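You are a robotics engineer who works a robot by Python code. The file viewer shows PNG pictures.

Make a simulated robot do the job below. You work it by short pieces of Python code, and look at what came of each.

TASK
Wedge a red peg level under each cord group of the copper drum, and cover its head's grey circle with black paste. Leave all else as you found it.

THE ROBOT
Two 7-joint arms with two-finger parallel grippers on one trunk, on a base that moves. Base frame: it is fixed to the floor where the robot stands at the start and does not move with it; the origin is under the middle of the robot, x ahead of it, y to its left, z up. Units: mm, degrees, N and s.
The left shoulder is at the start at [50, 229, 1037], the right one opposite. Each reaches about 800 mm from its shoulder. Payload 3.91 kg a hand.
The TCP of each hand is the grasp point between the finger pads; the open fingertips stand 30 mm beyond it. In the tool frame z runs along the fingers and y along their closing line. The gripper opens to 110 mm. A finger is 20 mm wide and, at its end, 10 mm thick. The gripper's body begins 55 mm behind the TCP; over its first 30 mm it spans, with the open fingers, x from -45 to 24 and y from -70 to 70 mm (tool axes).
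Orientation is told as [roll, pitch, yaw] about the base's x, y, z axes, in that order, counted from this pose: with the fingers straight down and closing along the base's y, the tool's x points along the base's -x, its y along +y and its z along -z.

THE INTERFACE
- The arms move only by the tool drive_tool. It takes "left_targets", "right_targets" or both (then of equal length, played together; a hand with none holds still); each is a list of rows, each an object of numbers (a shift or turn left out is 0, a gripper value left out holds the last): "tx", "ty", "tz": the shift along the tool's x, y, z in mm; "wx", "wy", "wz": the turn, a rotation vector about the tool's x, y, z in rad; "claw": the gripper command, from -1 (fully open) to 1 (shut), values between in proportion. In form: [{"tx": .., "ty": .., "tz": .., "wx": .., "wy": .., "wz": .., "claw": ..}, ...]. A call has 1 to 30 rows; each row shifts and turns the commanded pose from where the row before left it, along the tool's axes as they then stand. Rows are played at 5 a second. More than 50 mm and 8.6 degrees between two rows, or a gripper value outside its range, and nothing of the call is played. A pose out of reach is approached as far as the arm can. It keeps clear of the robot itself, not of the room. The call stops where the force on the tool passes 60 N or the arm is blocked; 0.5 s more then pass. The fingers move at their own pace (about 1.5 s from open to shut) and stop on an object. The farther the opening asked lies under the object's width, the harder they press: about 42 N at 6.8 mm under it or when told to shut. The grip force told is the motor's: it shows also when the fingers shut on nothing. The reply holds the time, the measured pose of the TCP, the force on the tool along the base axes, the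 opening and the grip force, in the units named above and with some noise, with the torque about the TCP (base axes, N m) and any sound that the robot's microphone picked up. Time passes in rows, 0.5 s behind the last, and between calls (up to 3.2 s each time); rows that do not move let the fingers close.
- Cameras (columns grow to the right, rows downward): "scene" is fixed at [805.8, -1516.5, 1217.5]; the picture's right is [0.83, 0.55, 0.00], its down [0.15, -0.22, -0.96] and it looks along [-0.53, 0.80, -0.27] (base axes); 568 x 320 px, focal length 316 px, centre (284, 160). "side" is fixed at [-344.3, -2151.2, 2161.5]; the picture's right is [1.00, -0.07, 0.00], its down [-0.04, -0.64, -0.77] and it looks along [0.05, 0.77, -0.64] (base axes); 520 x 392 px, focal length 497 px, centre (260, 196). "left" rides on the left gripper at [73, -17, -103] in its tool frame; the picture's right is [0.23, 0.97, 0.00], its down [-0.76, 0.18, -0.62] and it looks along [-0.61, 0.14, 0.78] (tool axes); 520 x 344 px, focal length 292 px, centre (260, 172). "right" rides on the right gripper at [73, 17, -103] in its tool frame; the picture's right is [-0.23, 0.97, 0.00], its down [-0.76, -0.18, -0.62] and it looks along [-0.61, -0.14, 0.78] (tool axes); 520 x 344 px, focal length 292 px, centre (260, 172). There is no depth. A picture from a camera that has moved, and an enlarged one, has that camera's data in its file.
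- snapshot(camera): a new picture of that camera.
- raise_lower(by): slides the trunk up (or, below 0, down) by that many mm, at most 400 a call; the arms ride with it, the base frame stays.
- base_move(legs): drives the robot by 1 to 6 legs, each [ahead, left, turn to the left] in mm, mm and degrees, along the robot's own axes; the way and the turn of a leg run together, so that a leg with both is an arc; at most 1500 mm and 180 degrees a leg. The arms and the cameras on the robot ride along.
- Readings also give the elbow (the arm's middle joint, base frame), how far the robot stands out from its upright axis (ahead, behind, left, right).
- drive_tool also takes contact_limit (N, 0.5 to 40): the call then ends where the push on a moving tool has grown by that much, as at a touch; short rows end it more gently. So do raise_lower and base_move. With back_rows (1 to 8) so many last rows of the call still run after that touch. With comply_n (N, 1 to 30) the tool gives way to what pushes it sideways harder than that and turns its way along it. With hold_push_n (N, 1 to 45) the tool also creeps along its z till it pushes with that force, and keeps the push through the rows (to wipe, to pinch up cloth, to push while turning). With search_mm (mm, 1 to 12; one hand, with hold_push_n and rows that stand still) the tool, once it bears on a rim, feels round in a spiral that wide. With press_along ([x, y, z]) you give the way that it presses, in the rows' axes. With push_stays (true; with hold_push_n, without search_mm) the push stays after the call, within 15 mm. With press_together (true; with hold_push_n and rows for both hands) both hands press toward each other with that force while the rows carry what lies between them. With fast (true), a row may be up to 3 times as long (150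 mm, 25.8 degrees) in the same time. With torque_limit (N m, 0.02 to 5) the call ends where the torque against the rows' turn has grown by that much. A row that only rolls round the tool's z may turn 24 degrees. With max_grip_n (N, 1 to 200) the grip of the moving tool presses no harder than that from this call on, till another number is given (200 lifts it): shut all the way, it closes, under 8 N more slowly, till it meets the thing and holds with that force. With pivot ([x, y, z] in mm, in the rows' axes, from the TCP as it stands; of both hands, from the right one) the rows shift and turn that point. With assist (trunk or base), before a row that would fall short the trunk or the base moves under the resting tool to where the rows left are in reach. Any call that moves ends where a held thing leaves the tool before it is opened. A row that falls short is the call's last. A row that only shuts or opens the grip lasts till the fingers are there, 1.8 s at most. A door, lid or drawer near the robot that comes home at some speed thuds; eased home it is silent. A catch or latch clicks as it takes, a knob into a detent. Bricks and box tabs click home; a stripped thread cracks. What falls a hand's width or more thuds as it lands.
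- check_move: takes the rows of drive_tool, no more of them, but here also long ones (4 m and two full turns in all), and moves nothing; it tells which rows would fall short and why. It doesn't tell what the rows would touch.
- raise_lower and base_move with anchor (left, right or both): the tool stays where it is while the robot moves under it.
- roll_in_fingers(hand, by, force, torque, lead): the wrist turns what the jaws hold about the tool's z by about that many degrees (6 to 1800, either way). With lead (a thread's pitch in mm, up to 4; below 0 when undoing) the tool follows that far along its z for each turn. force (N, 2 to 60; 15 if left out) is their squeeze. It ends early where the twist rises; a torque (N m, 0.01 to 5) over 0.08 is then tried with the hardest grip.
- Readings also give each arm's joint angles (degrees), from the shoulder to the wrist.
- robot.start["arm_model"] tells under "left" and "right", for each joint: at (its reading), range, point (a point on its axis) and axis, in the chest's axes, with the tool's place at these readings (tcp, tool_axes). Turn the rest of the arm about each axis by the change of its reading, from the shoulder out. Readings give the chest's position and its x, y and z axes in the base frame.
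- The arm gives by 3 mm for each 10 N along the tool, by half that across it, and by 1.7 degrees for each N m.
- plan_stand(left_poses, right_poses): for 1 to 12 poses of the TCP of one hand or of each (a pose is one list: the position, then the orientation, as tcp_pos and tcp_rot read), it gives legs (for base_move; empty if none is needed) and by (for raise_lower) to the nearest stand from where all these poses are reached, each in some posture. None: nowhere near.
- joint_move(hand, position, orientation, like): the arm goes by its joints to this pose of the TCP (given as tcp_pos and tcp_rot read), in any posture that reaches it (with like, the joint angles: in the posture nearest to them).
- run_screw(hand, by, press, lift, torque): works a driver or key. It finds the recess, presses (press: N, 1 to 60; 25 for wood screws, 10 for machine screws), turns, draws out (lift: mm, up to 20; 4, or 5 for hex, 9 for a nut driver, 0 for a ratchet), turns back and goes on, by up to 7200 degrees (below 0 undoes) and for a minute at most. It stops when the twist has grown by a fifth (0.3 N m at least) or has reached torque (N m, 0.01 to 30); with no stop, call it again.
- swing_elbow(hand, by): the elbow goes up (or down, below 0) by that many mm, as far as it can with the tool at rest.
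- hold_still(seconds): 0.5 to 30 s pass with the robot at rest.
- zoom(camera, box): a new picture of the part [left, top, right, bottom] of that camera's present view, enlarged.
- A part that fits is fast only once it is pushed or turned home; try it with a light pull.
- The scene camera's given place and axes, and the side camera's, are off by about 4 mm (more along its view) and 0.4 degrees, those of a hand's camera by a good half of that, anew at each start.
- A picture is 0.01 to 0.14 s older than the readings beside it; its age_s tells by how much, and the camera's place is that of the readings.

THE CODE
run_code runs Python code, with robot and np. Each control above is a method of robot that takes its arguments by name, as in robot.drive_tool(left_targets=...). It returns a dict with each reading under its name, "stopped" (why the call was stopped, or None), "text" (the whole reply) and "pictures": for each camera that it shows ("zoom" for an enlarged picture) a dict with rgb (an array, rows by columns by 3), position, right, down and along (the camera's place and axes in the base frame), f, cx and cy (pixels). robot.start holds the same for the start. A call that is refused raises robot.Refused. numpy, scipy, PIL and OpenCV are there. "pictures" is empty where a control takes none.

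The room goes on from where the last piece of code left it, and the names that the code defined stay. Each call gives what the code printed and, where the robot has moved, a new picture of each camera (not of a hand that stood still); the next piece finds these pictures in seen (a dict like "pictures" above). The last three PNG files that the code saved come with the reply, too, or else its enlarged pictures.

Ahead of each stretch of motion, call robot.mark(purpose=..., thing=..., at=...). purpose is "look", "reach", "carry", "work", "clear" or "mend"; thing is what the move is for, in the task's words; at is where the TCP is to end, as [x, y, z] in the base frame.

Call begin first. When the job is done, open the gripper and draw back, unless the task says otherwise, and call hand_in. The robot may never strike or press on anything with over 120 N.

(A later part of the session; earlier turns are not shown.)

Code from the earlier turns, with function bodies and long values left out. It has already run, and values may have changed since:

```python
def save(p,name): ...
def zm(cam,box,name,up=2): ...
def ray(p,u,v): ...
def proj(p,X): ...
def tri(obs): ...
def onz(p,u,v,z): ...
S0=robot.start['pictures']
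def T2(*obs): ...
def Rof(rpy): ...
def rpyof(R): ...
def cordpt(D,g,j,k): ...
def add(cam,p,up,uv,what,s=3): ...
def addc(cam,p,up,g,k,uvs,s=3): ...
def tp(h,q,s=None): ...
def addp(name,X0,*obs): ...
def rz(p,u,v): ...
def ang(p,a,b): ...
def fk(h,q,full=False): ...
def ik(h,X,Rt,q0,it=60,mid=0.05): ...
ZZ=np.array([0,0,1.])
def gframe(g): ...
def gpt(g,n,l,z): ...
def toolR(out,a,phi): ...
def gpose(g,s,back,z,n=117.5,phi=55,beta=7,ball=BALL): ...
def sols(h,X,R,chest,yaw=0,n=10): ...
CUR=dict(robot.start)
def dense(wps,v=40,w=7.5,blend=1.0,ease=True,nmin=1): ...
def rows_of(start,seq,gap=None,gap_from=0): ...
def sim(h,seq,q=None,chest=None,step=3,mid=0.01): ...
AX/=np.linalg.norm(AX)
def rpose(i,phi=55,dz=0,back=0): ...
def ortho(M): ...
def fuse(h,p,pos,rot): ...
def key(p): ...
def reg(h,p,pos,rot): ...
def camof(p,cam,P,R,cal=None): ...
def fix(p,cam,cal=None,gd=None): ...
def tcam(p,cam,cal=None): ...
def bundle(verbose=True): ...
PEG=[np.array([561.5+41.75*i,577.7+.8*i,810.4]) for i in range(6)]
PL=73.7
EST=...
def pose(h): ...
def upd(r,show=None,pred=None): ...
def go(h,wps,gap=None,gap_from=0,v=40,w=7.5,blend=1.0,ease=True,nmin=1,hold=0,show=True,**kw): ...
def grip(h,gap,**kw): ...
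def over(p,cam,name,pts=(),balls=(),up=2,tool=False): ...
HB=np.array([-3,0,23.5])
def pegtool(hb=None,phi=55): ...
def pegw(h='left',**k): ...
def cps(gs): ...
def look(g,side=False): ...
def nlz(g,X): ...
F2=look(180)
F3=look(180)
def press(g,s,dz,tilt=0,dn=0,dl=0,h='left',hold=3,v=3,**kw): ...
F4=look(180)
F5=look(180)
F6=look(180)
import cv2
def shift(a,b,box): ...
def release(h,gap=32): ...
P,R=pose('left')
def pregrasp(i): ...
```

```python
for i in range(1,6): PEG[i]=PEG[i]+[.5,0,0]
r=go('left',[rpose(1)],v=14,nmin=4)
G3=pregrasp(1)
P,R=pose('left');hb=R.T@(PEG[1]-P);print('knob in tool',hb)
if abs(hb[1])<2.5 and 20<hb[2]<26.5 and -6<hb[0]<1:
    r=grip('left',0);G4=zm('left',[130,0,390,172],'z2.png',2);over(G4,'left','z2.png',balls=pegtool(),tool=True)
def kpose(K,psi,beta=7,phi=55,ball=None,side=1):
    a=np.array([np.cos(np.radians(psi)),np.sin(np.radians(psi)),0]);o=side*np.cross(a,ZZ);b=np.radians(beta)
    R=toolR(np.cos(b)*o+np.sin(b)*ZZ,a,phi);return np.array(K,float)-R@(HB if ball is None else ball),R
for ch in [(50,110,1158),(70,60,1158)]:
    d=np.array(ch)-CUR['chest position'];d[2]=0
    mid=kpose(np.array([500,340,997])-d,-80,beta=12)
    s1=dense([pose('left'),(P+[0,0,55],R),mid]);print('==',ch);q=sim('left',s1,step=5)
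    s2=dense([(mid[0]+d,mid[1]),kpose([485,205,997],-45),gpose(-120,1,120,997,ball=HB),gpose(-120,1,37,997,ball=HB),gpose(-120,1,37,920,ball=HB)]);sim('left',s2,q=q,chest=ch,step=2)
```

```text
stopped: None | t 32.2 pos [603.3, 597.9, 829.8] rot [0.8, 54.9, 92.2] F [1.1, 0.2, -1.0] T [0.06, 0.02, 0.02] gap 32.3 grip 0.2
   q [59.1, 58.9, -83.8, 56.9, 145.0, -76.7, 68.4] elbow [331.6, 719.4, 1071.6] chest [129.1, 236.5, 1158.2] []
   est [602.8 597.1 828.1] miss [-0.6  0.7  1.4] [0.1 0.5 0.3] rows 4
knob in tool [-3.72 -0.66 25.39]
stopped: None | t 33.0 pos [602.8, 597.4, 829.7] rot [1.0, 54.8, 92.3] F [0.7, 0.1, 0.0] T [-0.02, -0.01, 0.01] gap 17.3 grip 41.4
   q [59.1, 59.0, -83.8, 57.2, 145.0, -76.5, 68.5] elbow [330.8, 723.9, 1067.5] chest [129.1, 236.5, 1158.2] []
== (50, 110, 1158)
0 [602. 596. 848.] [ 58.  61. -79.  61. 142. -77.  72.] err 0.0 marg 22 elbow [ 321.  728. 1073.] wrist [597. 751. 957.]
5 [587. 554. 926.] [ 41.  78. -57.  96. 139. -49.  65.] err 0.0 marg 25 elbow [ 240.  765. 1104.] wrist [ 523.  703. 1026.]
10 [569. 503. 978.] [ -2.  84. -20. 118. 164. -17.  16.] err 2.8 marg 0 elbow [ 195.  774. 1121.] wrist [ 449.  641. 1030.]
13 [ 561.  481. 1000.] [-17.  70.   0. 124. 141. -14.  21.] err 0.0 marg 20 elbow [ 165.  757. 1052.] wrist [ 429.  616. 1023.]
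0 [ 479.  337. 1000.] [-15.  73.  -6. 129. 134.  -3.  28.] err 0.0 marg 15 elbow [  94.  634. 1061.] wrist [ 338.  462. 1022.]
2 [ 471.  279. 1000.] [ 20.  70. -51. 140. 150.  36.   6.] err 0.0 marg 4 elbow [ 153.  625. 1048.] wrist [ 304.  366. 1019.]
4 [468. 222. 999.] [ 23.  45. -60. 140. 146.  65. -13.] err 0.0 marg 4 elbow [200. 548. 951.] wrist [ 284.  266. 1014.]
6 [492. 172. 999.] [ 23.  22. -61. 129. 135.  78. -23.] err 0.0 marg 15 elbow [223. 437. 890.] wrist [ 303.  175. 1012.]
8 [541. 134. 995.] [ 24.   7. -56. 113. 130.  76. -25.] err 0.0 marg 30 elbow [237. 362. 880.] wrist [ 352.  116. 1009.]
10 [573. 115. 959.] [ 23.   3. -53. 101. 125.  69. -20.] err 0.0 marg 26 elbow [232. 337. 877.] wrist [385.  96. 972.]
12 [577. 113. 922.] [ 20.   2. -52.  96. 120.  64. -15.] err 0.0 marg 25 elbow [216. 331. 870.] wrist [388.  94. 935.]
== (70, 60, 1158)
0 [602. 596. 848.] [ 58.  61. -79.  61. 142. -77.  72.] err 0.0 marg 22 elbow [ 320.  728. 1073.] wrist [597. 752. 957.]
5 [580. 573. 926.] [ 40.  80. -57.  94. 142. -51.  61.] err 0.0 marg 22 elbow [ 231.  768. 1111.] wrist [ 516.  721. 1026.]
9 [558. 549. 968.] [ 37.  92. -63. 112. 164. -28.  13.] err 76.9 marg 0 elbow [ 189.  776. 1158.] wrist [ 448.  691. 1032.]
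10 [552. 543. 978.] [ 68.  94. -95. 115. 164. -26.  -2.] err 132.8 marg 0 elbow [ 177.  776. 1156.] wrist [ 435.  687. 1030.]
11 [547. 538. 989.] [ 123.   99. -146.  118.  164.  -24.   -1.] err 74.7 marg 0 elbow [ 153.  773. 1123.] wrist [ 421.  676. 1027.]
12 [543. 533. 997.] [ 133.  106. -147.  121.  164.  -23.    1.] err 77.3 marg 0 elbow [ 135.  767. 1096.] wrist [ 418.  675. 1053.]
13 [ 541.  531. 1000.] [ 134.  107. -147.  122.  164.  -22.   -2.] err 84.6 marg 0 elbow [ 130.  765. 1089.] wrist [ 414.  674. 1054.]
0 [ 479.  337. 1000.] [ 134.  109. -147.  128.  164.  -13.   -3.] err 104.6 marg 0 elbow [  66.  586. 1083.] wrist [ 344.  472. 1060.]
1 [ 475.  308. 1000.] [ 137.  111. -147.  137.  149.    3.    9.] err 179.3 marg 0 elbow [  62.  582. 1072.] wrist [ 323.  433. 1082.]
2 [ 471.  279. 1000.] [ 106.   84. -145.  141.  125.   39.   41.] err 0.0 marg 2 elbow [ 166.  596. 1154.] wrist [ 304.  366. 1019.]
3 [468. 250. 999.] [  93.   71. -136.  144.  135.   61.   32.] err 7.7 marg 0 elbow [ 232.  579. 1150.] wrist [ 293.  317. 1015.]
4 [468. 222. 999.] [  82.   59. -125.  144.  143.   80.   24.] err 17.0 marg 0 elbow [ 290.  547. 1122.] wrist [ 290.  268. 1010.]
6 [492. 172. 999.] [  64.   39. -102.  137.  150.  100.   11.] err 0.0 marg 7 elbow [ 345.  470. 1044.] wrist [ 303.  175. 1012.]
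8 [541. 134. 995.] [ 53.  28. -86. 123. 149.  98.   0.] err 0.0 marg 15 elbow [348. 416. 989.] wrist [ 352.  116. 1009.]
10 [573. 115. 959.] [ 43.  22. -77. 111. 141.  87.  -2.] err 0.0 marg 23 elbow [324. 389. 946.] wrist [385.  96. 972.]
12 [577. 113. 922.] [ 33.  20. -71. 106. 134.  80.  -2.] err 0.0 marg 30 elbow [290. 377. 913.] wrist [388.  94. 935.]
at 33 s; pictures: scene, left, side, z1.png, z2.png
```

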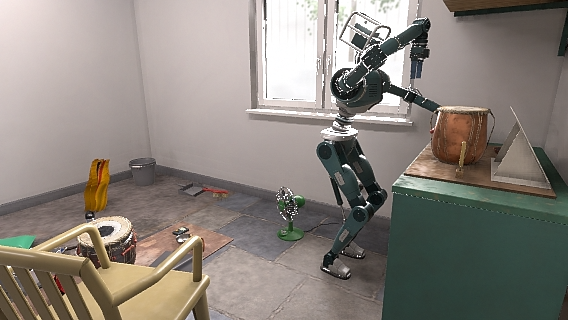

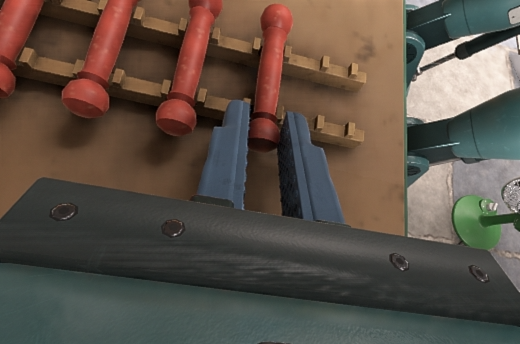

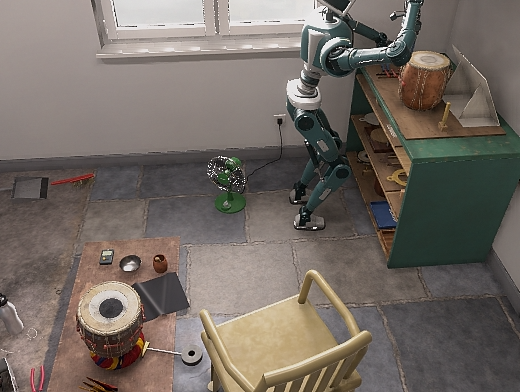

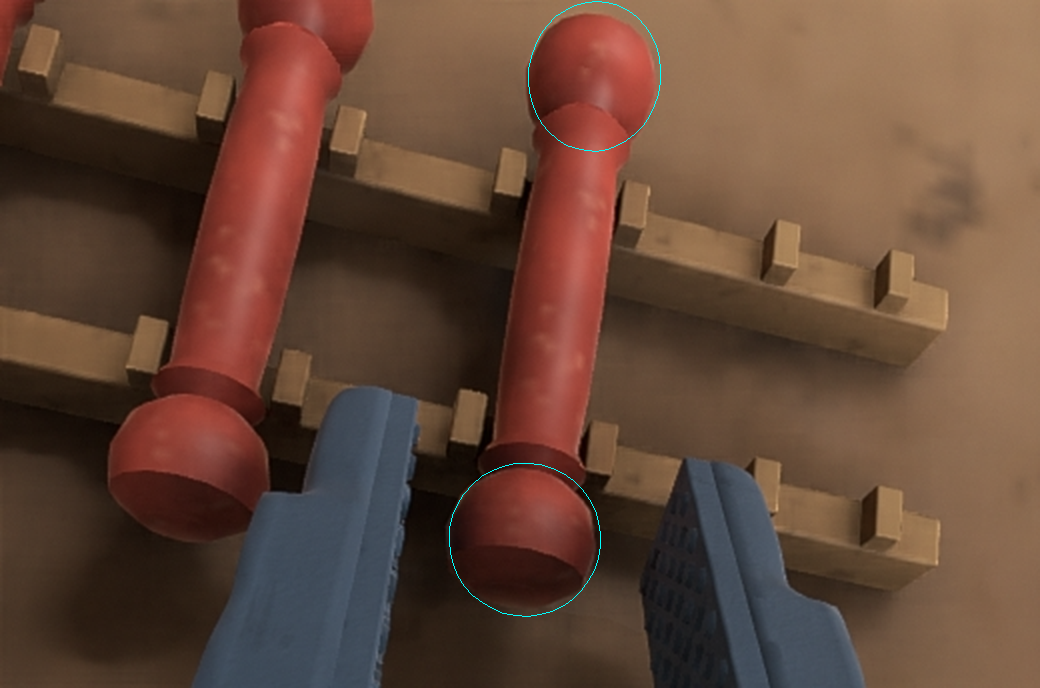

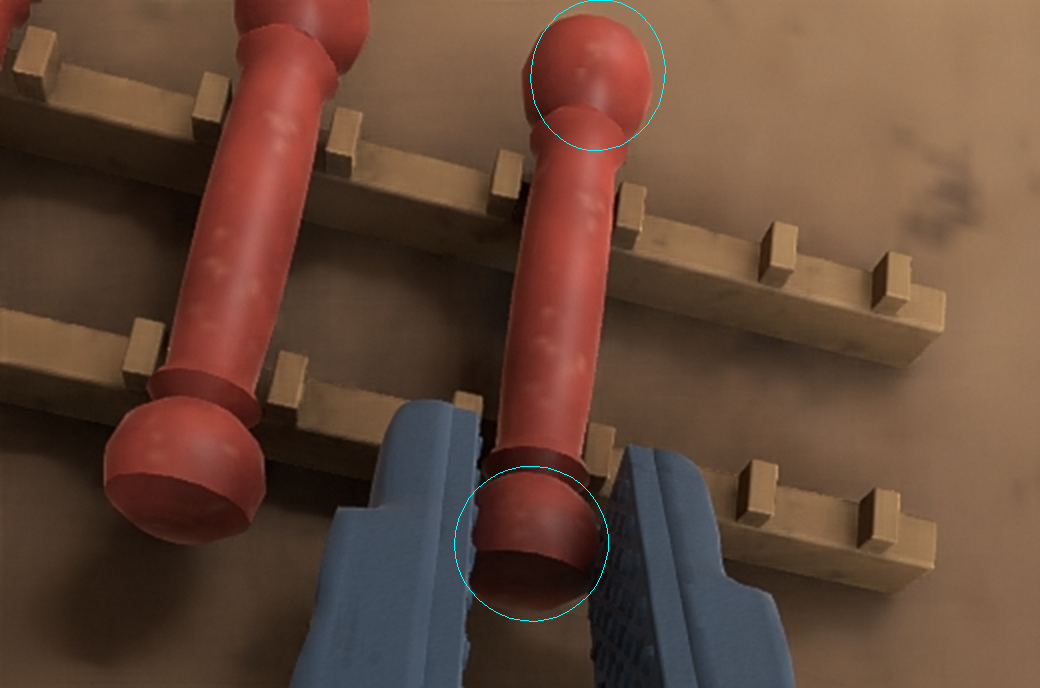

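```python
HB=np.array([-4.2,0,25.4])
def chk(h,wps,**k):
    seq=dense([pose(h)]+list(wps),**k)
    if len(seq)>30: seq=seq[::-1][::int(np.ceil(len(seq)/30))][::-1]
    t=robot.check_move(**{h+'_targets':rows_of(pose(h),seq)})['text'];print('check:',t);return t.startswith('every row')
P,R=pose('left')
w1=[(P+[0,0,55],R),kpose([572,420,980],-88,beta=32),kpose([560,365,997],-78,beta=10)]
if chk('left',w1):
    robot.mark(purpose='carry',thing='red peg',at=gpose(-120,1,37,997,ball=HB)[0].round().tolist())
    r=go('left',w1,v=38,w=7.2)
    if not r['stopped']:
        r=upd(robot.base_move(legs=[[-88,-125,0]]),'left');print(pegw())
        w2=[kpose([492,190,997],-42),gpose(-120,1,120,997,n=117.3,ball=HB)]
        chk('left',w2+[gpose(-120,1,37,997,ball=HB),gpose(-120,1,37,918,ball=HB)])
        for p,Rr in dense([pose('left')]+w2): print([nlz(180,p+Rr@x) for x in pegtool()])
```

```text
check: every row is in reach
stopped: None | t 36.4 pos [537.6, 379.7, 1000.9] rot [-84.7, 8.3, 47.4] F [0.8, 0.3, 0.6] T [0.03, 0.04, 0.0] gap 17.3 grip 41.4
   q [30.5, 73.5, -60.2, 136.0, 139.5, 17.0, 20.2] elbow [239.1, 757.1, 1071.5] chest [130.5, 235.9, 1158.0] []
   est [ 537.9  378.9 1000.5] miss [-0.9 -0.4  0.3] [-0.4 -0.2  0. ] rows 15
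stopped: None | t 38.4 pos [449.6, 253.0, 999.8] rot [-84.6, 8.4, 47.2] F [-0.4, 0.0, -1.5] T [-0.01, 0.0, 0.01] gap 17.3 grip 42.0
   q [30.5, 73.6, -60.2, 135.9, 139.6, 16.8, 20.2] elbow [152.2, 632.2, 1070.2] chest [41.8, 110.8, 1157.2] []
[array([471.23, 239.01, 997.2 ]), array([486.37, 166.88, 997.7 ])]
check: every row is in reach
[array([214.3, -34. , 997.1]), array([195.7,  37.3, 997.5])]
[array([210.3, -25.1, 997.1]), array([183.9,  43.7, 997.2])]
[array([206.5, -16.3, 997. ]), array([172.6,  49.1, 997. ])]
[array([202.9,  -7.6, 997. ]), array([161.9,  53.7, 996.9])]
[array([198.3,   1.7, 997. ]), array([150.8,  58. , 996.9])]
[array([190.8,  12.5, 997. ]), array([137.3,  63.2, 996.9])]
[array([179. ,  25.5, 997. ]), array([120.2,  69.9, 997. ])]
[array([168. ,  36.4, 997. ]), array([105.6,  75.7, 997. ])]
[array([162.6,  41.6, 997. ]), array([ 98.7,  78.4, 997. ])]
at 38 s; pictures: scene, right, left, side
```

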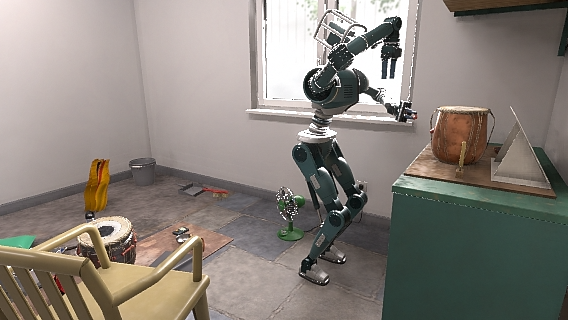

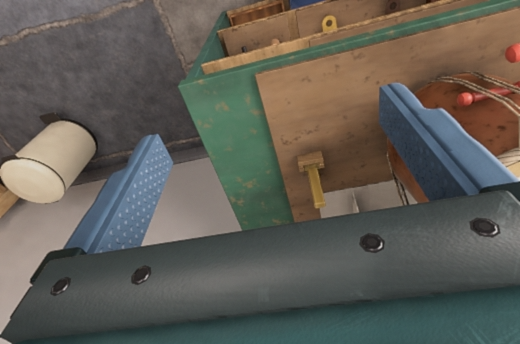

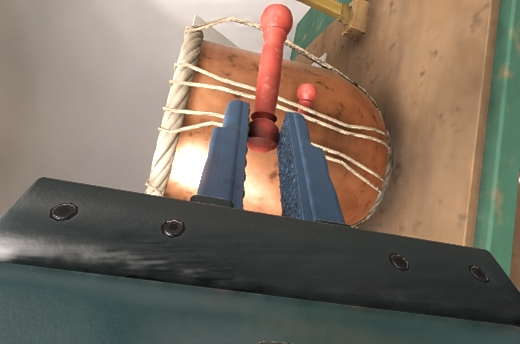

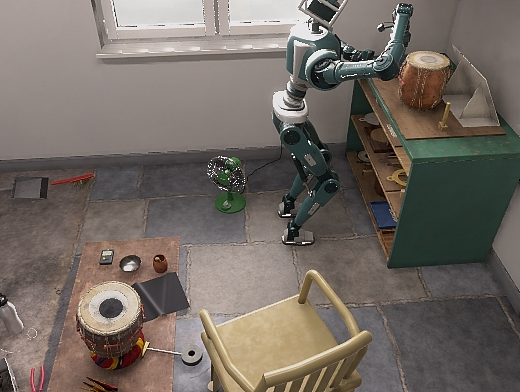

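```python
r=go('left',w2,v=30,w=7)
def look(g,h='left'):
    a=zm(h,[100,0,420,212],'z1.png',2);over(a,h,'z1.png',pts=cps([g-60,g,g+60]),balls=pegw(h))
    b=zm('scene',[400,100,510,162],'z2.png');over(b,'scene','z2.png',pts=cps([g]),balls=pegw(h))
    c=zm('side',[380,45,466,110],'z3.png');over(c,'side','z3.png',pts=cps([g]),balls=pegw(h))
    print([nlz(g,x) for x in pegw(h)])
    return a,b,c
H1=look(-120)
```

```text
stopped: None | t 40.8 pos [501.8, 152.1, 999.6] rot [-85.9, 5.7, 96.3] F [-0.8, 0.1, -1.1] T [-0.01, 0.01, 0.01] gap 17.3 grip 42.2
   q [37.0, 17.7, -71.7, 120.6, 137.1, 92.7, -14.8] elbow [277.2, 418.0, 920.1] chest [41.3, 109.7, 1158.7] []
   est [501.9 151.6 999.7] miss [-0.4 -0.7  0.5] [0.1 0.1 0. ] rows 9
[array([ 118.1, -120.1,  997.5]), array([118.1, -46.4, 997.3])]
at 41 s; pictures: scene, left, side, z1.png, z2.png, z3.png
```

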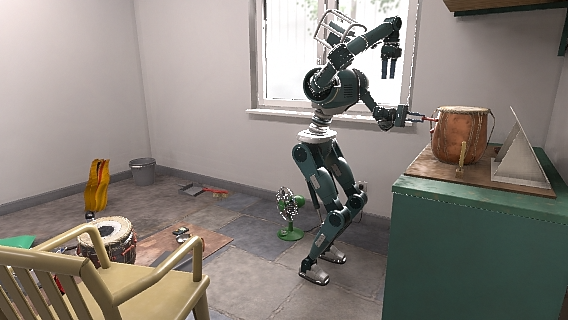

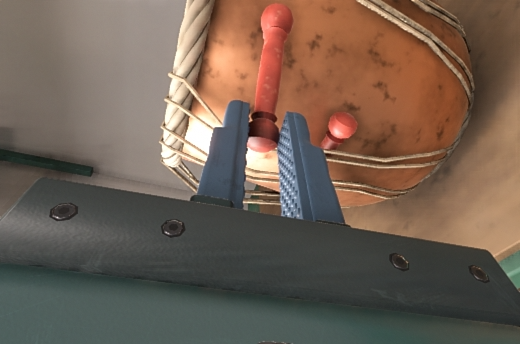

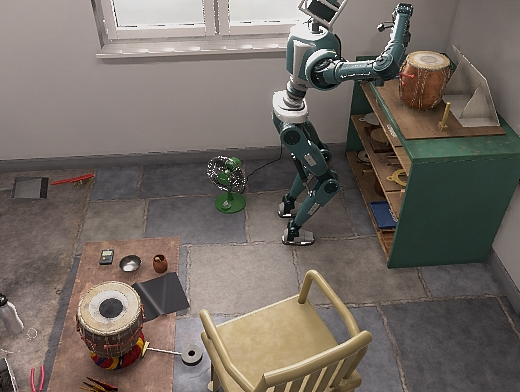

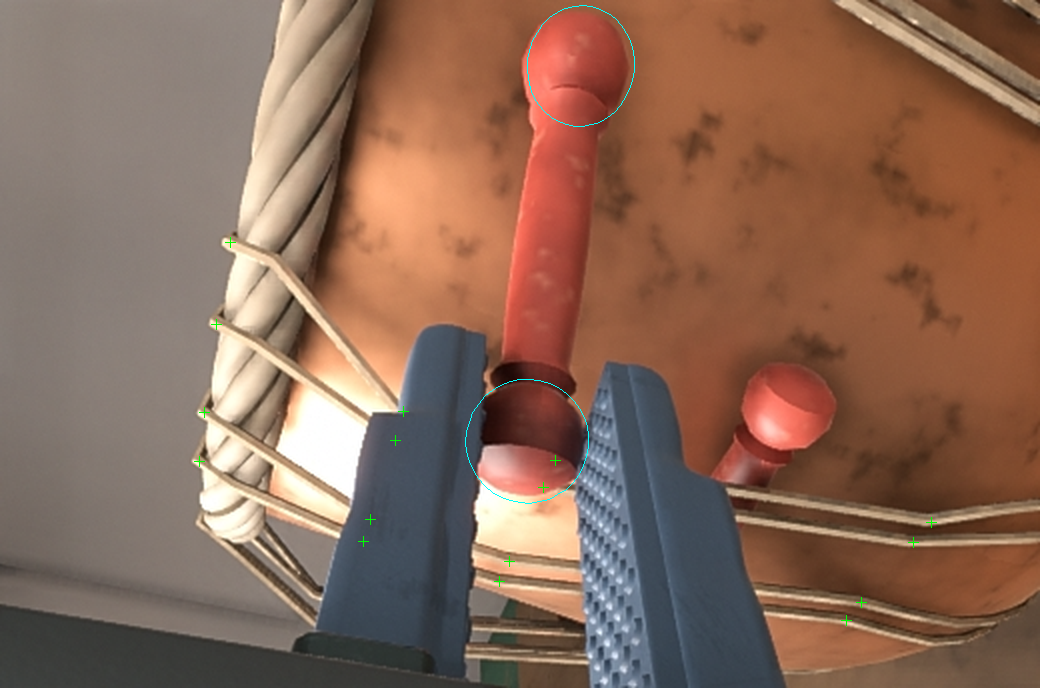

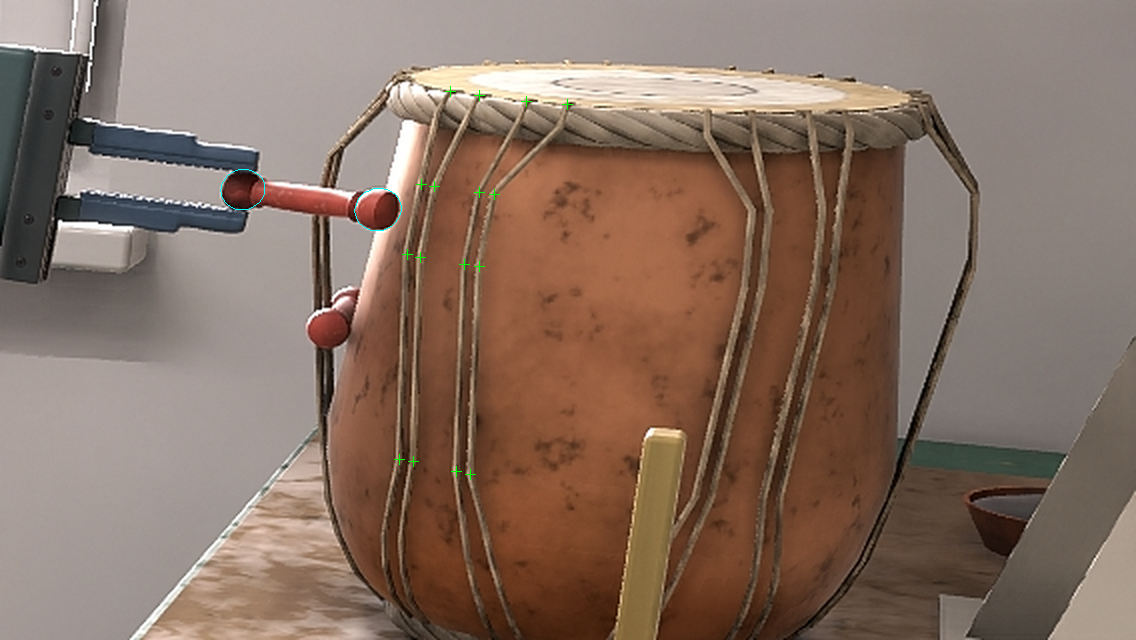

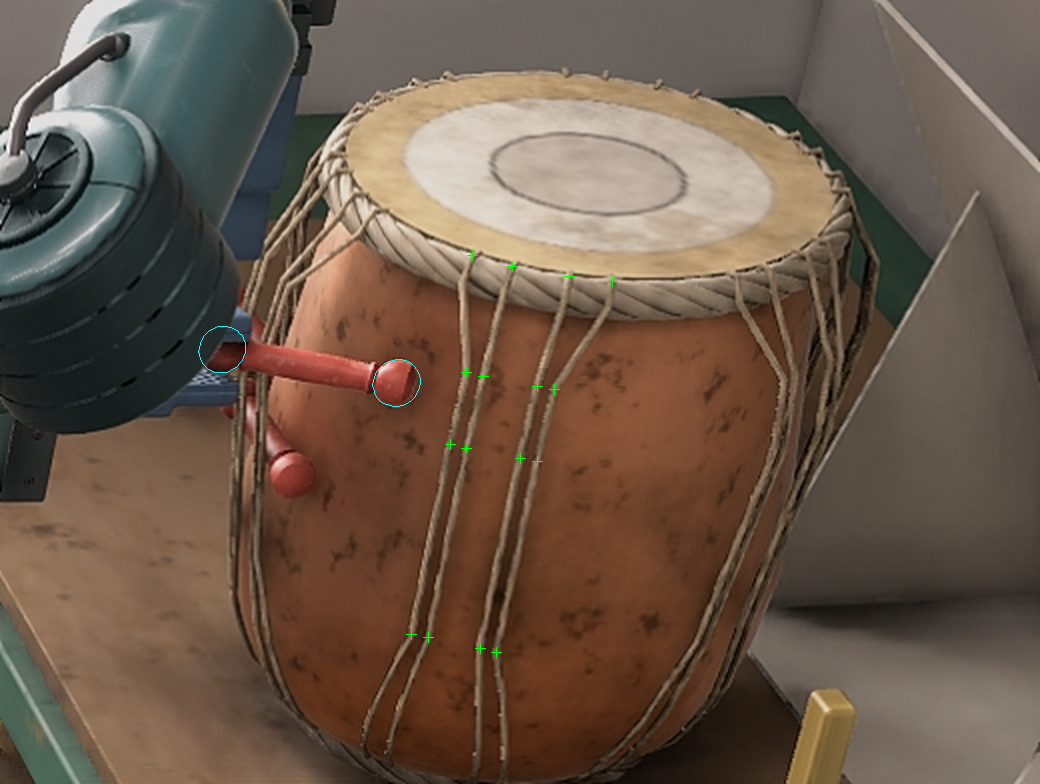

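```python
def thread(g,s,h='left',n=117.3,**k):
    robot.mark(purpose='work',thing='red peg',at=gpose(g,s,36.8,932,ball=HB,**k)[0].round().tolist())
    r=go(h,[gpose(g,s,36.8,997,n=n,ball=HB,**k),gpose(g,s,36.8,922,n=n+.4,ball=HB,**k)],v=6,ease=False,blend=.7,contact_limit=6)
    return r
r=thread(-120,1);H2=look(-120)
```

```text
stopped: stopped in row 27 (left hand): the force on the tool changed by as much as was asked; the commanded pose now lies on the row's line, as far along as the tool got | t 47.4 pos [573.0, 112.3, 937.9] rot [-86.3, 6.1, 95.6] F [-1.5, -2.9, -0.6] T [0.0, 0.02, 0.03] gap 17.3 grip 42.3
   q [38.6, 10.4, -71.7, 96.7, 135.6, 79.6, -3.5] elbow [288.4, 376.1, 919.0] chest [41.3, 108.7, 1157.2] []
   est [573.  111.6 937.7] miss [-1.9 -0.1 13.5] [-0.2 -0.3 -0.6] rows 27
[array([118.9, -38.2, 935.6]), array([119.6,  35.4, 936.1])]
at 47 s; pictures: scene, left, side, z1.png, z2.png, z3.png
```

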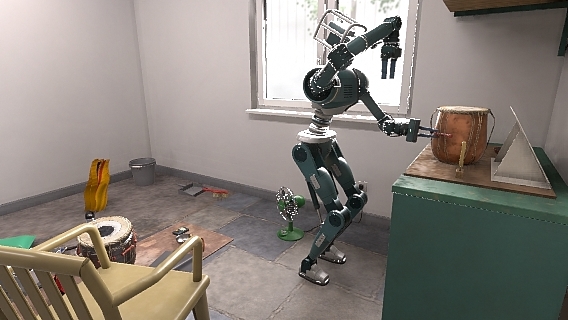

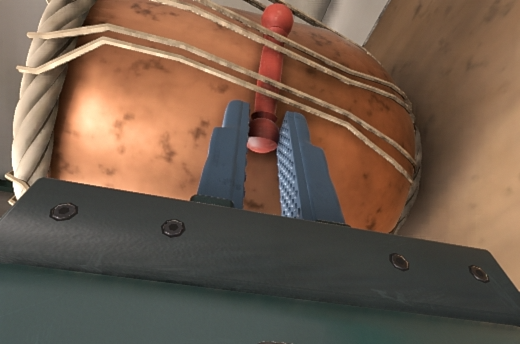

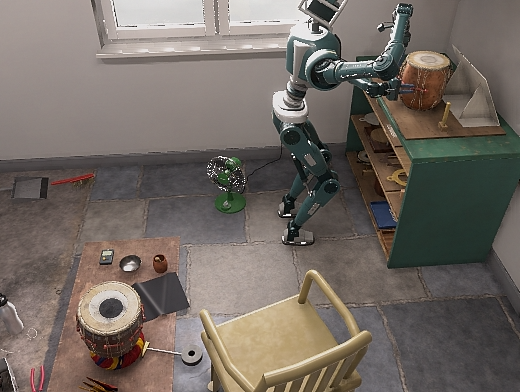

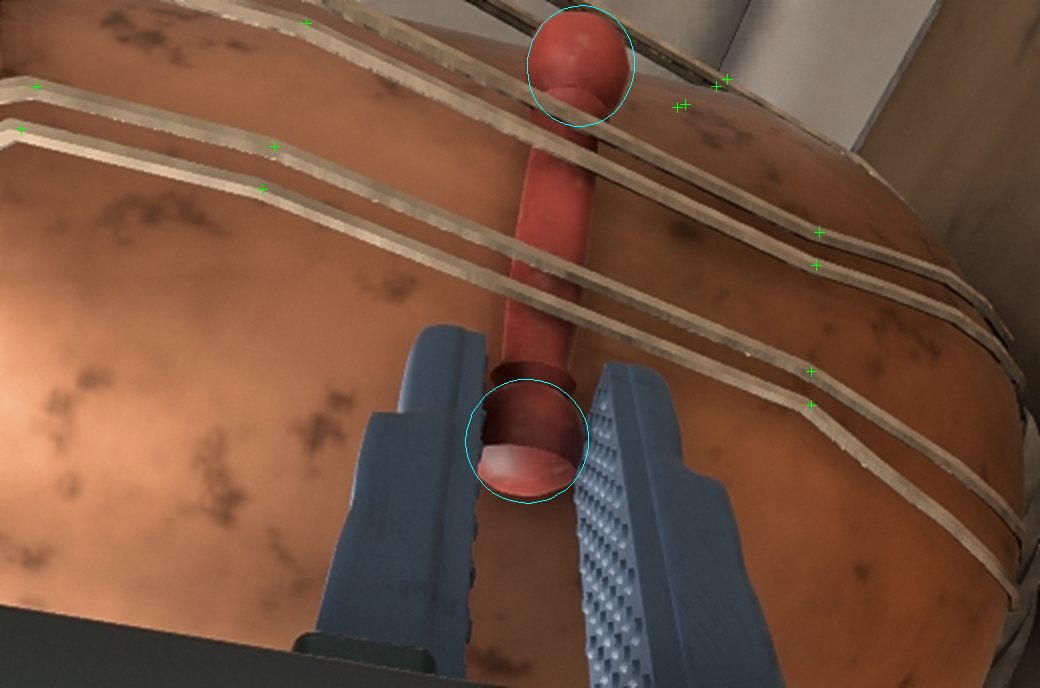

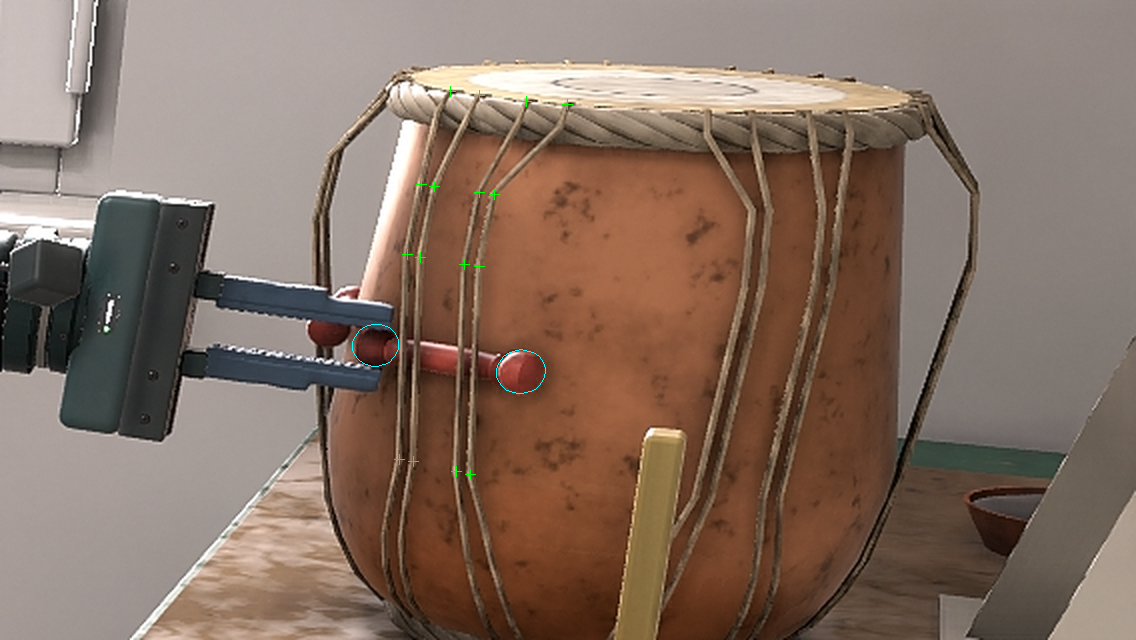

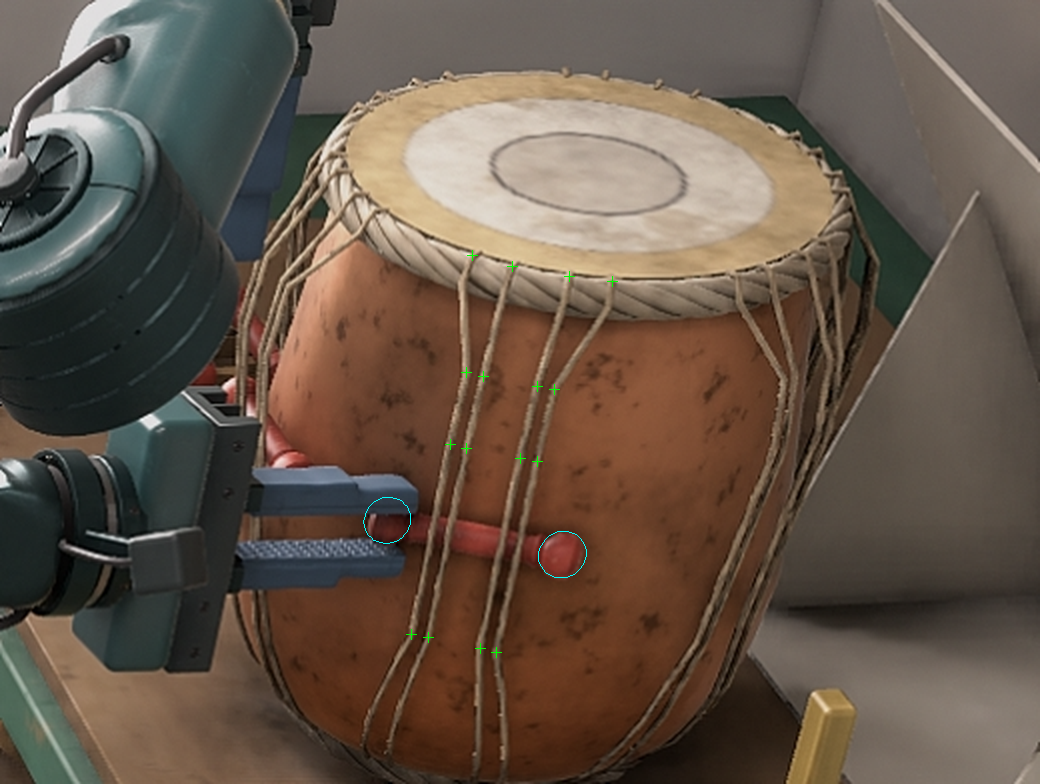

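```python
def seat(g,s,h='left',dz=17,tilt=2.0,dn=0):
    r=press(g,s,-dz,tilt,dn=dn,h=h,v=4,hold=2)
    Fz=r[h+'_wrist_force'][2]
    up=Fz/1.3+1.8
    r=press(g,s,up,-tilt*.6,h=h,v=6,hold=2);return r
r=seat(-120,1,dn=1.5);H3=look(-120)
```

```text
stopped: None | t 48.6 pos [575.0, 111.2, 932.5] rot [-87.1, 5.4, 96.1] F [-1.7, -1.7, 17.1] T [-0.12, -0.87, 0.02] gap 17.3 grip 42.5
   q [38.2, 10.0, -72.0, 95.3, 134.0, 79.3, -3.1] elbow [288.9, 375.8, 918.6] chest [40.1, 109.8, 1157.5] []
   est [573.8 110.2 933.6] miss [ 1.4 -0.1 11. ] [-0.2 -2.5  0.4] rows 6
['left_mean force: [-2.47, -2.19, 16.65]'] [array([119.7, -37. , 931.9]), array([119.9,  36.7, 932.7])]
stopped: None | t 49.7 pos [574.3, 110.1, 936.5] rot [-85.1, 5.5, 96.2] F [-4.1, -3.3, -1.7] T [-0.05, 0.12, 0.02] gap 17.3 grip 42.6
   q [38.2, 9.9, -71.0, 96.5, 136.3, 79.9, -4.9] elbow [286.4, 374.0, 920.4] chest [40.8, 109.6, 1157.3] []
   est [574.4 110.7 936.1] miss [  0.7   0.5 -11.3] [ 0.2  3.  -0.1] rows 5
['left_mean force: [-4.53, -2.57, -1.72]'] [array([118.9, -36.7, 933.5]), array([119.2,  36.9, 932.4])]
[array([118.9, -36.7, 933.5]), array([119.2,  36.9, 932.4])]
at 50 s; pictures: scene, side, z1.png, z2.png, z3.png
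```

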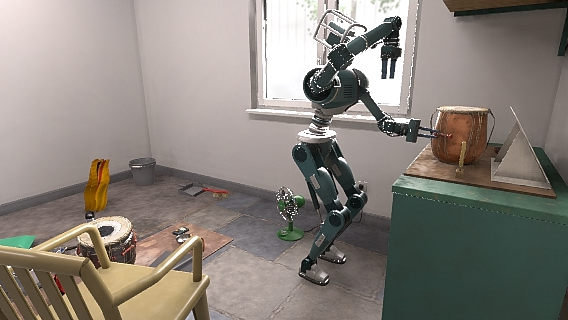

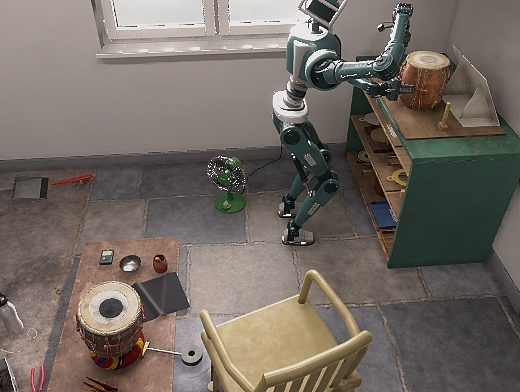

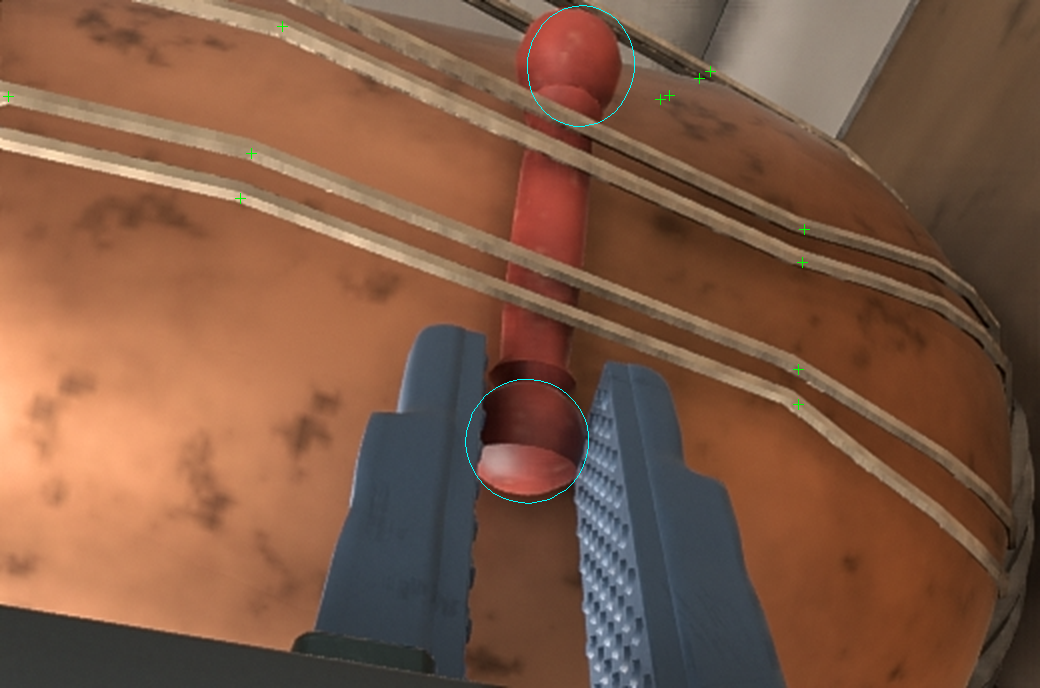

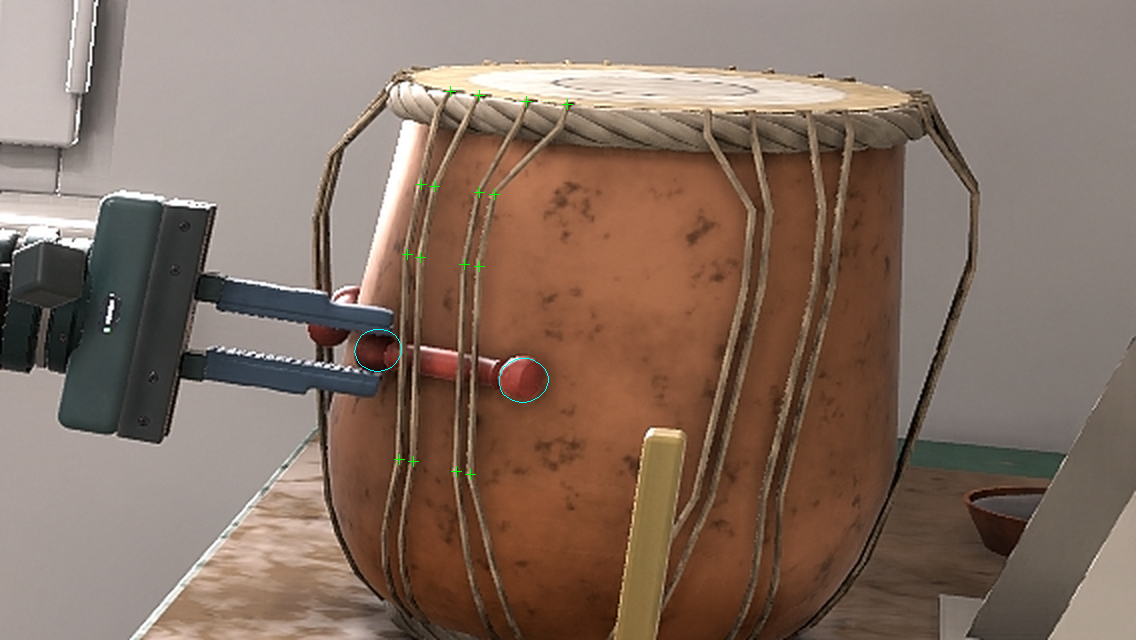

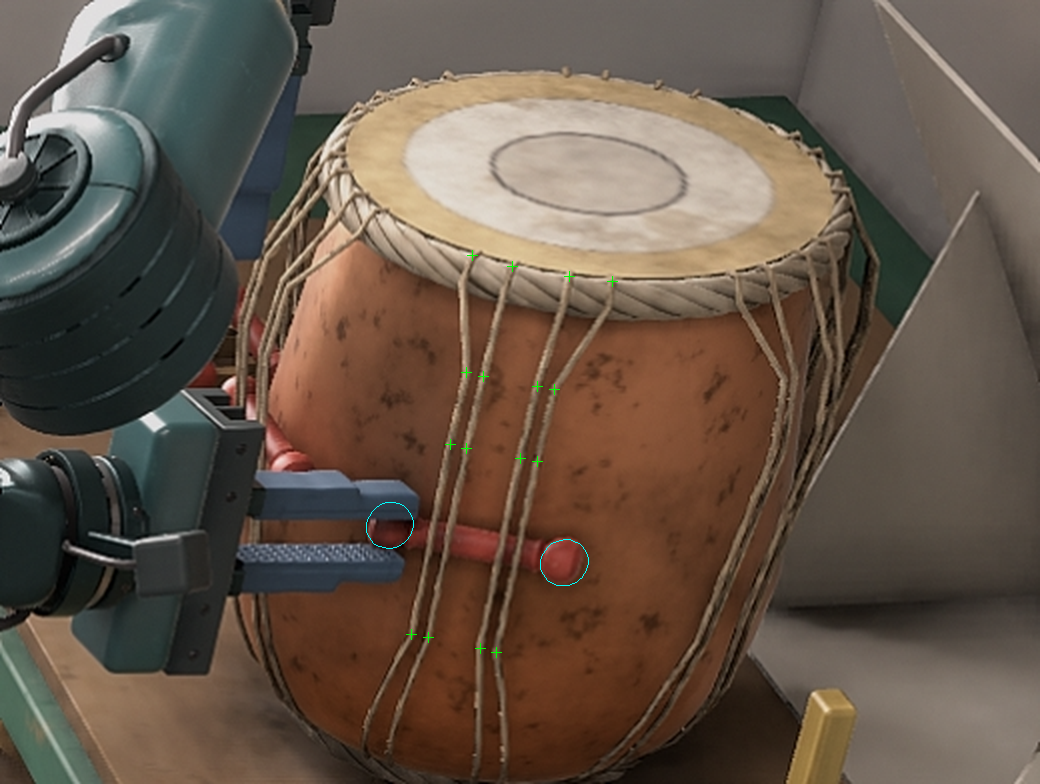

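```python
fs=fix(S0['scene'],'scene')
for uv in [(455,15),(560,8),(560,50)]:
    o,d=ray(fs,*uv);print(uv,[(o+d*(y-o[1])/d[1]).round().tolist() for y in (-600,-200,200,600,860)])
Sh=zm('scene',[400,0,568,94],'z1.png',1)
def rposeR(i,phi=25,dz=0,back=0,ball=np.array([0,0,24.5])):
    R=toolR(ZZ,-AX,phi);return PEG[i]+PL*AX+dz*ZZ+back*AX-R@ball,R
ch=np.array([255,235,1158.]);d=ch-CUR['chest position'];d[2]=0
P,R=pose('left');BALL=np.array([-2,0,24.5])
e=rpose(2,phi=45,dz=75)
w1=[(P-50*R[:,2],R),kpose([492,190,975],-42),kpose([478,260,980],-78,beta=12),(e[0]-d,e[1])]
s1=dense([pose('left')]+w1);q=sim('left',s1,step=4);chk('left',w1)
print('120+');g0=rpose(2,phi=45)
k=dict(phi=45,ball=BALL)
q=sim('left',dense([e,g0,rpose(2,phi=45,dz=55),gpose(120,1,135,985,n=160,beta=20,**k),gpose(120,1,115,997,**k),gpose(120,1,37,997,**k),gpose(120,1,37,920,**k)]),q=q,chest=ch,step=3)
print('60-');k=dict(phi=25,ball=np.array([0,0,24.5]))
q=sim('left',dense([gpose(120,1,37,920,phi=45),gpose(120,1,70,935,n=155,phi=45),rposeR(3,dz=70),rposeR(3),rposeR(3,dz=55),gpose(60,-1,130,985,n=170,beta=20,**k),gpose(60,-1,115,997,**k),gpose(60,-1,37,997,**k),gpose(60,-1,37,920,**k)]),q=q,chest=ch,step=4)
```

```text
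(455, 15) [[699.0, -600.0, 1351.0], [651.0, -200.0, 1408.0], [602.0, 200.0, 1465.0], [554.0, 600.0, 1522.0], [522.0, 860.0, 1559.0]]
(560, 8) [[895.0, -600.0, 1347.0], [932.0, -200.0, 1402.0], [969.0, 200.0, 1457.0], [1005.0, 600.0, 1512.0], [1029.0, 860.0, 1547.0]]
(560, 50) [[910.0, -600.0, 1263.0], [953.0, -200.0, 1282.0], [996.0, 200.0, 1300.0], [1039.0, 600.0, 1319.0], [1067.0, 860.0, 1331.0]]
0 [554. 113. 940.] [ 34.  10. -68. 101. 133.  79.  -9.] err 0.0 marg 31 elbow [267. 376. 904.] wrist [365.  97. 956.]
4 [469. 196. 976.] [ 18.  36. -59. 134. 141.  64. -17.] err 0.0 marg 10 elbow [183. 507. 913.] wrist [284. 234. 991.]
8 [458. 267. 981.] [ 22.  72. -53. 135. 148.  19.  12.] err 0.0 marg 9 elbow [ 142.  629. 1060.] wrist [ 311.  386. 1007.]
12 [448. 340. 957.] [  90.   88. -117.  128.  129.   -8.   61.] err 0.0 marg 16 elbow [ 120.  648. 1149.] wrist [ 337.  472. 1037.]
16 [439. 413. 927.] [ 79.  88. -99. 112. 132. -42.  78.] err 0.0 marg 32 elbow [ 117.  648. 1149.] wrist [ 383.  547. 1050.]
20 [431. 470. 904.] [ 69.  82. -88.  94. 134. -68.  85.] err 0.0 marg 30 elbow [ 147.  644. 1136.] wrist [ 428.  604. 1038.]
check: every row is in reach
120+
0 [645. 595. 884.] [ 64.  81. -86.  92. 134. -66.  83.] err 0.0 marg 30 elbow [ 366.  767. 1130.] wrist [ 642.  730. 1019.]
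3 [649. 588. 878.] [ 56.  80. -78.  91. 134. -66.  79.] err 0.0 marg 30 elbow [ 368.  766. 1121.] wrist [ 645.  726. 1009.]
6 [666. 554. 912.] [ 51.  77. -68.  92. 139. -68.  64.] err 0.0 marg 25 elbow [ 379.  762. 1108.] wrist [ 662.  708. 1022.]
9 [686. 515. 938.] [ 46.  69. -57.  89. 140. -73.  49.] err 0.0 marg 24 elbow [ 402.  748. 1078.] wrist [ 691.  684. 1024.]
12 [705. 476. 963.] [ 44.  58. -47.  83. 138. -81.  35.] err 0.0 marg 26 elbow [ 436.  720. 1041.] wrist [ 729.  653. 1027.]
15 [723. 433. 988.] [ 45.  46. -39.  77. 134. -90.  23.] err 0.0 marg 25 elbow [ 474.  678. 1009.] wrist [ 767.  613. 1032.]
18 [699. 371. 996.] [ 36.  39. -31.  86. 132. -84.  18.] err 0.0 marg 31 elbow [464. 651. 968.] wrist [ 745.  555. 1014.]
21 [664. 348. 935.] [ 25.  36. -29.  90. 127. -81.  12.] err 0.0 marg 34 elbow [430. 638. 933.] wrist [711. 532. 951.]
22 [664. 348. 922.] [ 24.  35. -29.  88. 125. -82.  11.] err 0.0 marg 33 elbow [428. 633. 928.] wrist [710. 531. 939.]
60-
0 [666. 367. 927.] [ 25.  36. -27.  87. 126. -85.  10.] err 0.0 marg 30 elbow [428. 640. 933.] wrist [714. 549. 946.]
4 [675. 417. 931.] [  39.   39.  -34.   80.  119. -102.    2.] err 0.0 marg 13 elbow [472. 652. 975.] wrist [ 760.  571. 1003.]
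8 [679. 440. 922.] [  54.   41.  -51.   81.  107. -110.  -10.] err 0.0 marg 5 elbow [ 509.  657. 1025.] wrist [ 780.  531. 1055.]
12 [683. 464. 914.] [  67.   43.  -69.   89.   94. -109.  -21.] err 0.0 marg 6 elbow [ 527.  663. 1071.] wrist [ 763.  476. 1086.]
16 [687. 487. 904.] [  77.   45.  -86.  101.   77. -106.  -26.] err 0.0 marg 9 elbow [ 534.  668. 1105.] wrist [ 715.  428. 1083.]
20 [689. 496. 867.] [  77.   45.  -95.  105.   65. -100.  -28.] err 0.0 marg 15 elbow [ 533.  667. 1102.] wrist [ 688.  417. 1040.]
24 [683. 485. 907.] [ 79.  57. -90. 119.  64. -87. -42.] err 0.0 marg 25 elbow [ 489.  712. 1122.] wrist [ 640.  454. 1090.]
28 [676. 472. 931.] [ 72.  71. -82. 127.  69. -63. -68.] err 0.0 marg 17 elbow [ 420.  751. 1125.] wrist [ 605.  515. 1102.]
32 [669. 459. 955.] [  63.   79.  -75.  123.   97.  -42. -114.] err 0.0 marg 21 elbow [ 375.  765. 1129.] wrist [ 604.  574. 1092.]
36 [662. 446. 978.] [  47.   76.  -58.  112.  135.  -49. -166.] err 0.0 marg 6 elbow [ 377.  761. 1104.] wrist [ 635.  612. 1068.]
38 [658. 434. 990.] [  29.   66.  -35.  107.  136.  -63. -172.] err 6.4 marg 0 elbow [ 385.  743. 1046.] wrist [ 657.  614. 1052.]
40 [661. 395. 997.] [  23.   51.  -24.  104.  131.  -70. -168.] err 0.0 marg 4 elbow [400. 699. 978.] wrist [ 672.  582. 1029.]
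44 [714. 349. 936.] [  24.   28.  -19.   86.  115.  -80. -170.] err 0.0 marg 2 elbow [436. 605. 914.] wrist [726. 538. 957.]
45 [715. 349. 923.] [  23.   26.  -17.   84.  113.  -82. -172.] err 0.0 marg 0 elbow [434. 595. 908.] wrist [727. 537. 944.]
at 50 s; pictures: scene, side, z1.png
```

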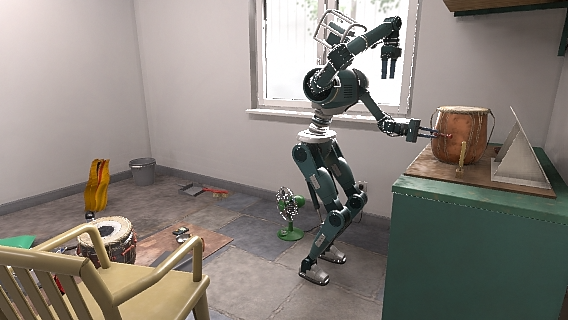

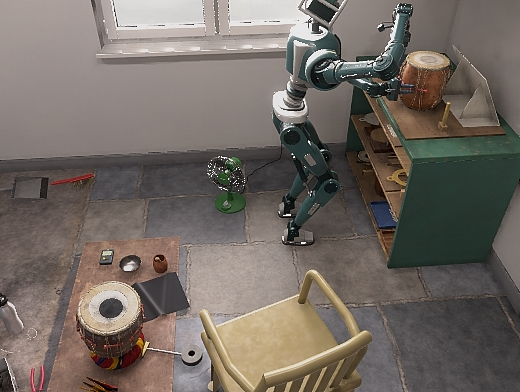

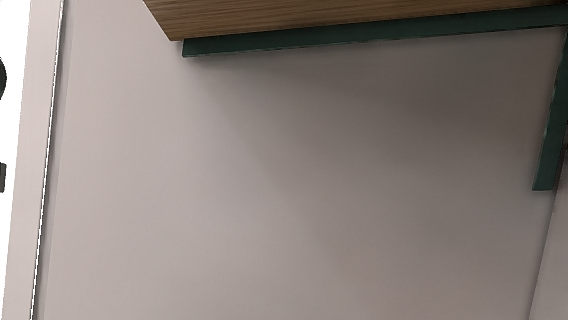

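```python
def release(h,gap=32):
    P,R=pose(h);F=np.array(CUR.get(h+'_mean force',CUR[h+'_wrist_force']));t=R.T@(F/1.8)
    robot.mark(purpose='clear',thing='red peg',at=(P-45*R[:,2]).round().tolist())
    r=robot.drive_tool(**{h+'_targets':[{'tx':t[0],'ty':t[1],'tz':t[2]},{'claw':1-gap/55}]})
    o='left' if h=='right' else 'right'
    return upd(r,h,{o:(EST[o][0],.1)})
r=release('left');P,R=pose('left')
robot.mark(purpose='reach',thing='red peg',at=rpose(2,phi=45)[0].round().tolist())
w1=[(P-50*R[:,2],R),kpose([492,190,975],-42),kpose([478,260,980],-78,beta=12),(e[0]-d,e[1])]
r=go('left',w1,v=38,w=7.2,blend=.8)
if not r['stopped'] and np.linalg.norm(pose('left')[0]-w1[-1][0])<15:
    r=upd(robot.base_move(legs=[[float(d[0]),float(d[1]),0]]),'left')
    if not r['stopped']:
        r=go('left',[rpose(2,phi=45,dz=25,back=2)],v=25,nmin=4);G1=pregrasp(2)
b=zm('scene',[400,100,510,162],'z2.png')
```

```text
stopped: None | t 50.7 pos [573.9, 111.0, 935.4] rot [-85.5, 5.1, 96.2] F [0.1, 0.2, 0.0] T [-0.03, 0.01, 0.0] gap 32.3 grip 0.1
   q [38.1, 9.8, -71.2, 96.4, 135.6, 79.9, -4.9] elbow [288.1, 376.6, 917.1] chest [41.0, 109.9, 1157.4] []
stopped: None | t 56.2 pos [429.0, 468.6, 902.5] rot [-0.2, 45.2, 91.4] F [0.6, -0.1, 1.1] T [0.02, -0.01, -0.02] gap 32.3 grip 0.0
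   q [96.4, 81.7, -119.7, 94.2, 139.2, -64.2, 81.8] elbow [153.3, 644.9, 1156.7] chest [41.3, 110.4, 1158.7] []
   est [429.8 469.6 902. ] miss [-1.2 -0.2 -2.1] [-0.2 -0.1  0.3] rows 22
stopped: stopped in leg 1: the robot was blocked (the scanner: something stands in the base's way); the commanded pose is now the measured one | t 62.3 pos [597.3, 567.7, 902.1] rot [-0.2, 45.3, 91.3] F [-0.1, 0.7, -0.1] T [0.02, 0.0, 0.0] gap 32.3 grip 0.0
   q [96.3, 81.7, -119.6, 94.2, 139.2, -64.2, 81.7] elbow [320.9, 740.5, 1155.4] chest [209.8, 209.0, 1157.0] []
at 62 s; pictures: scene, right, left, side, z2.png
```

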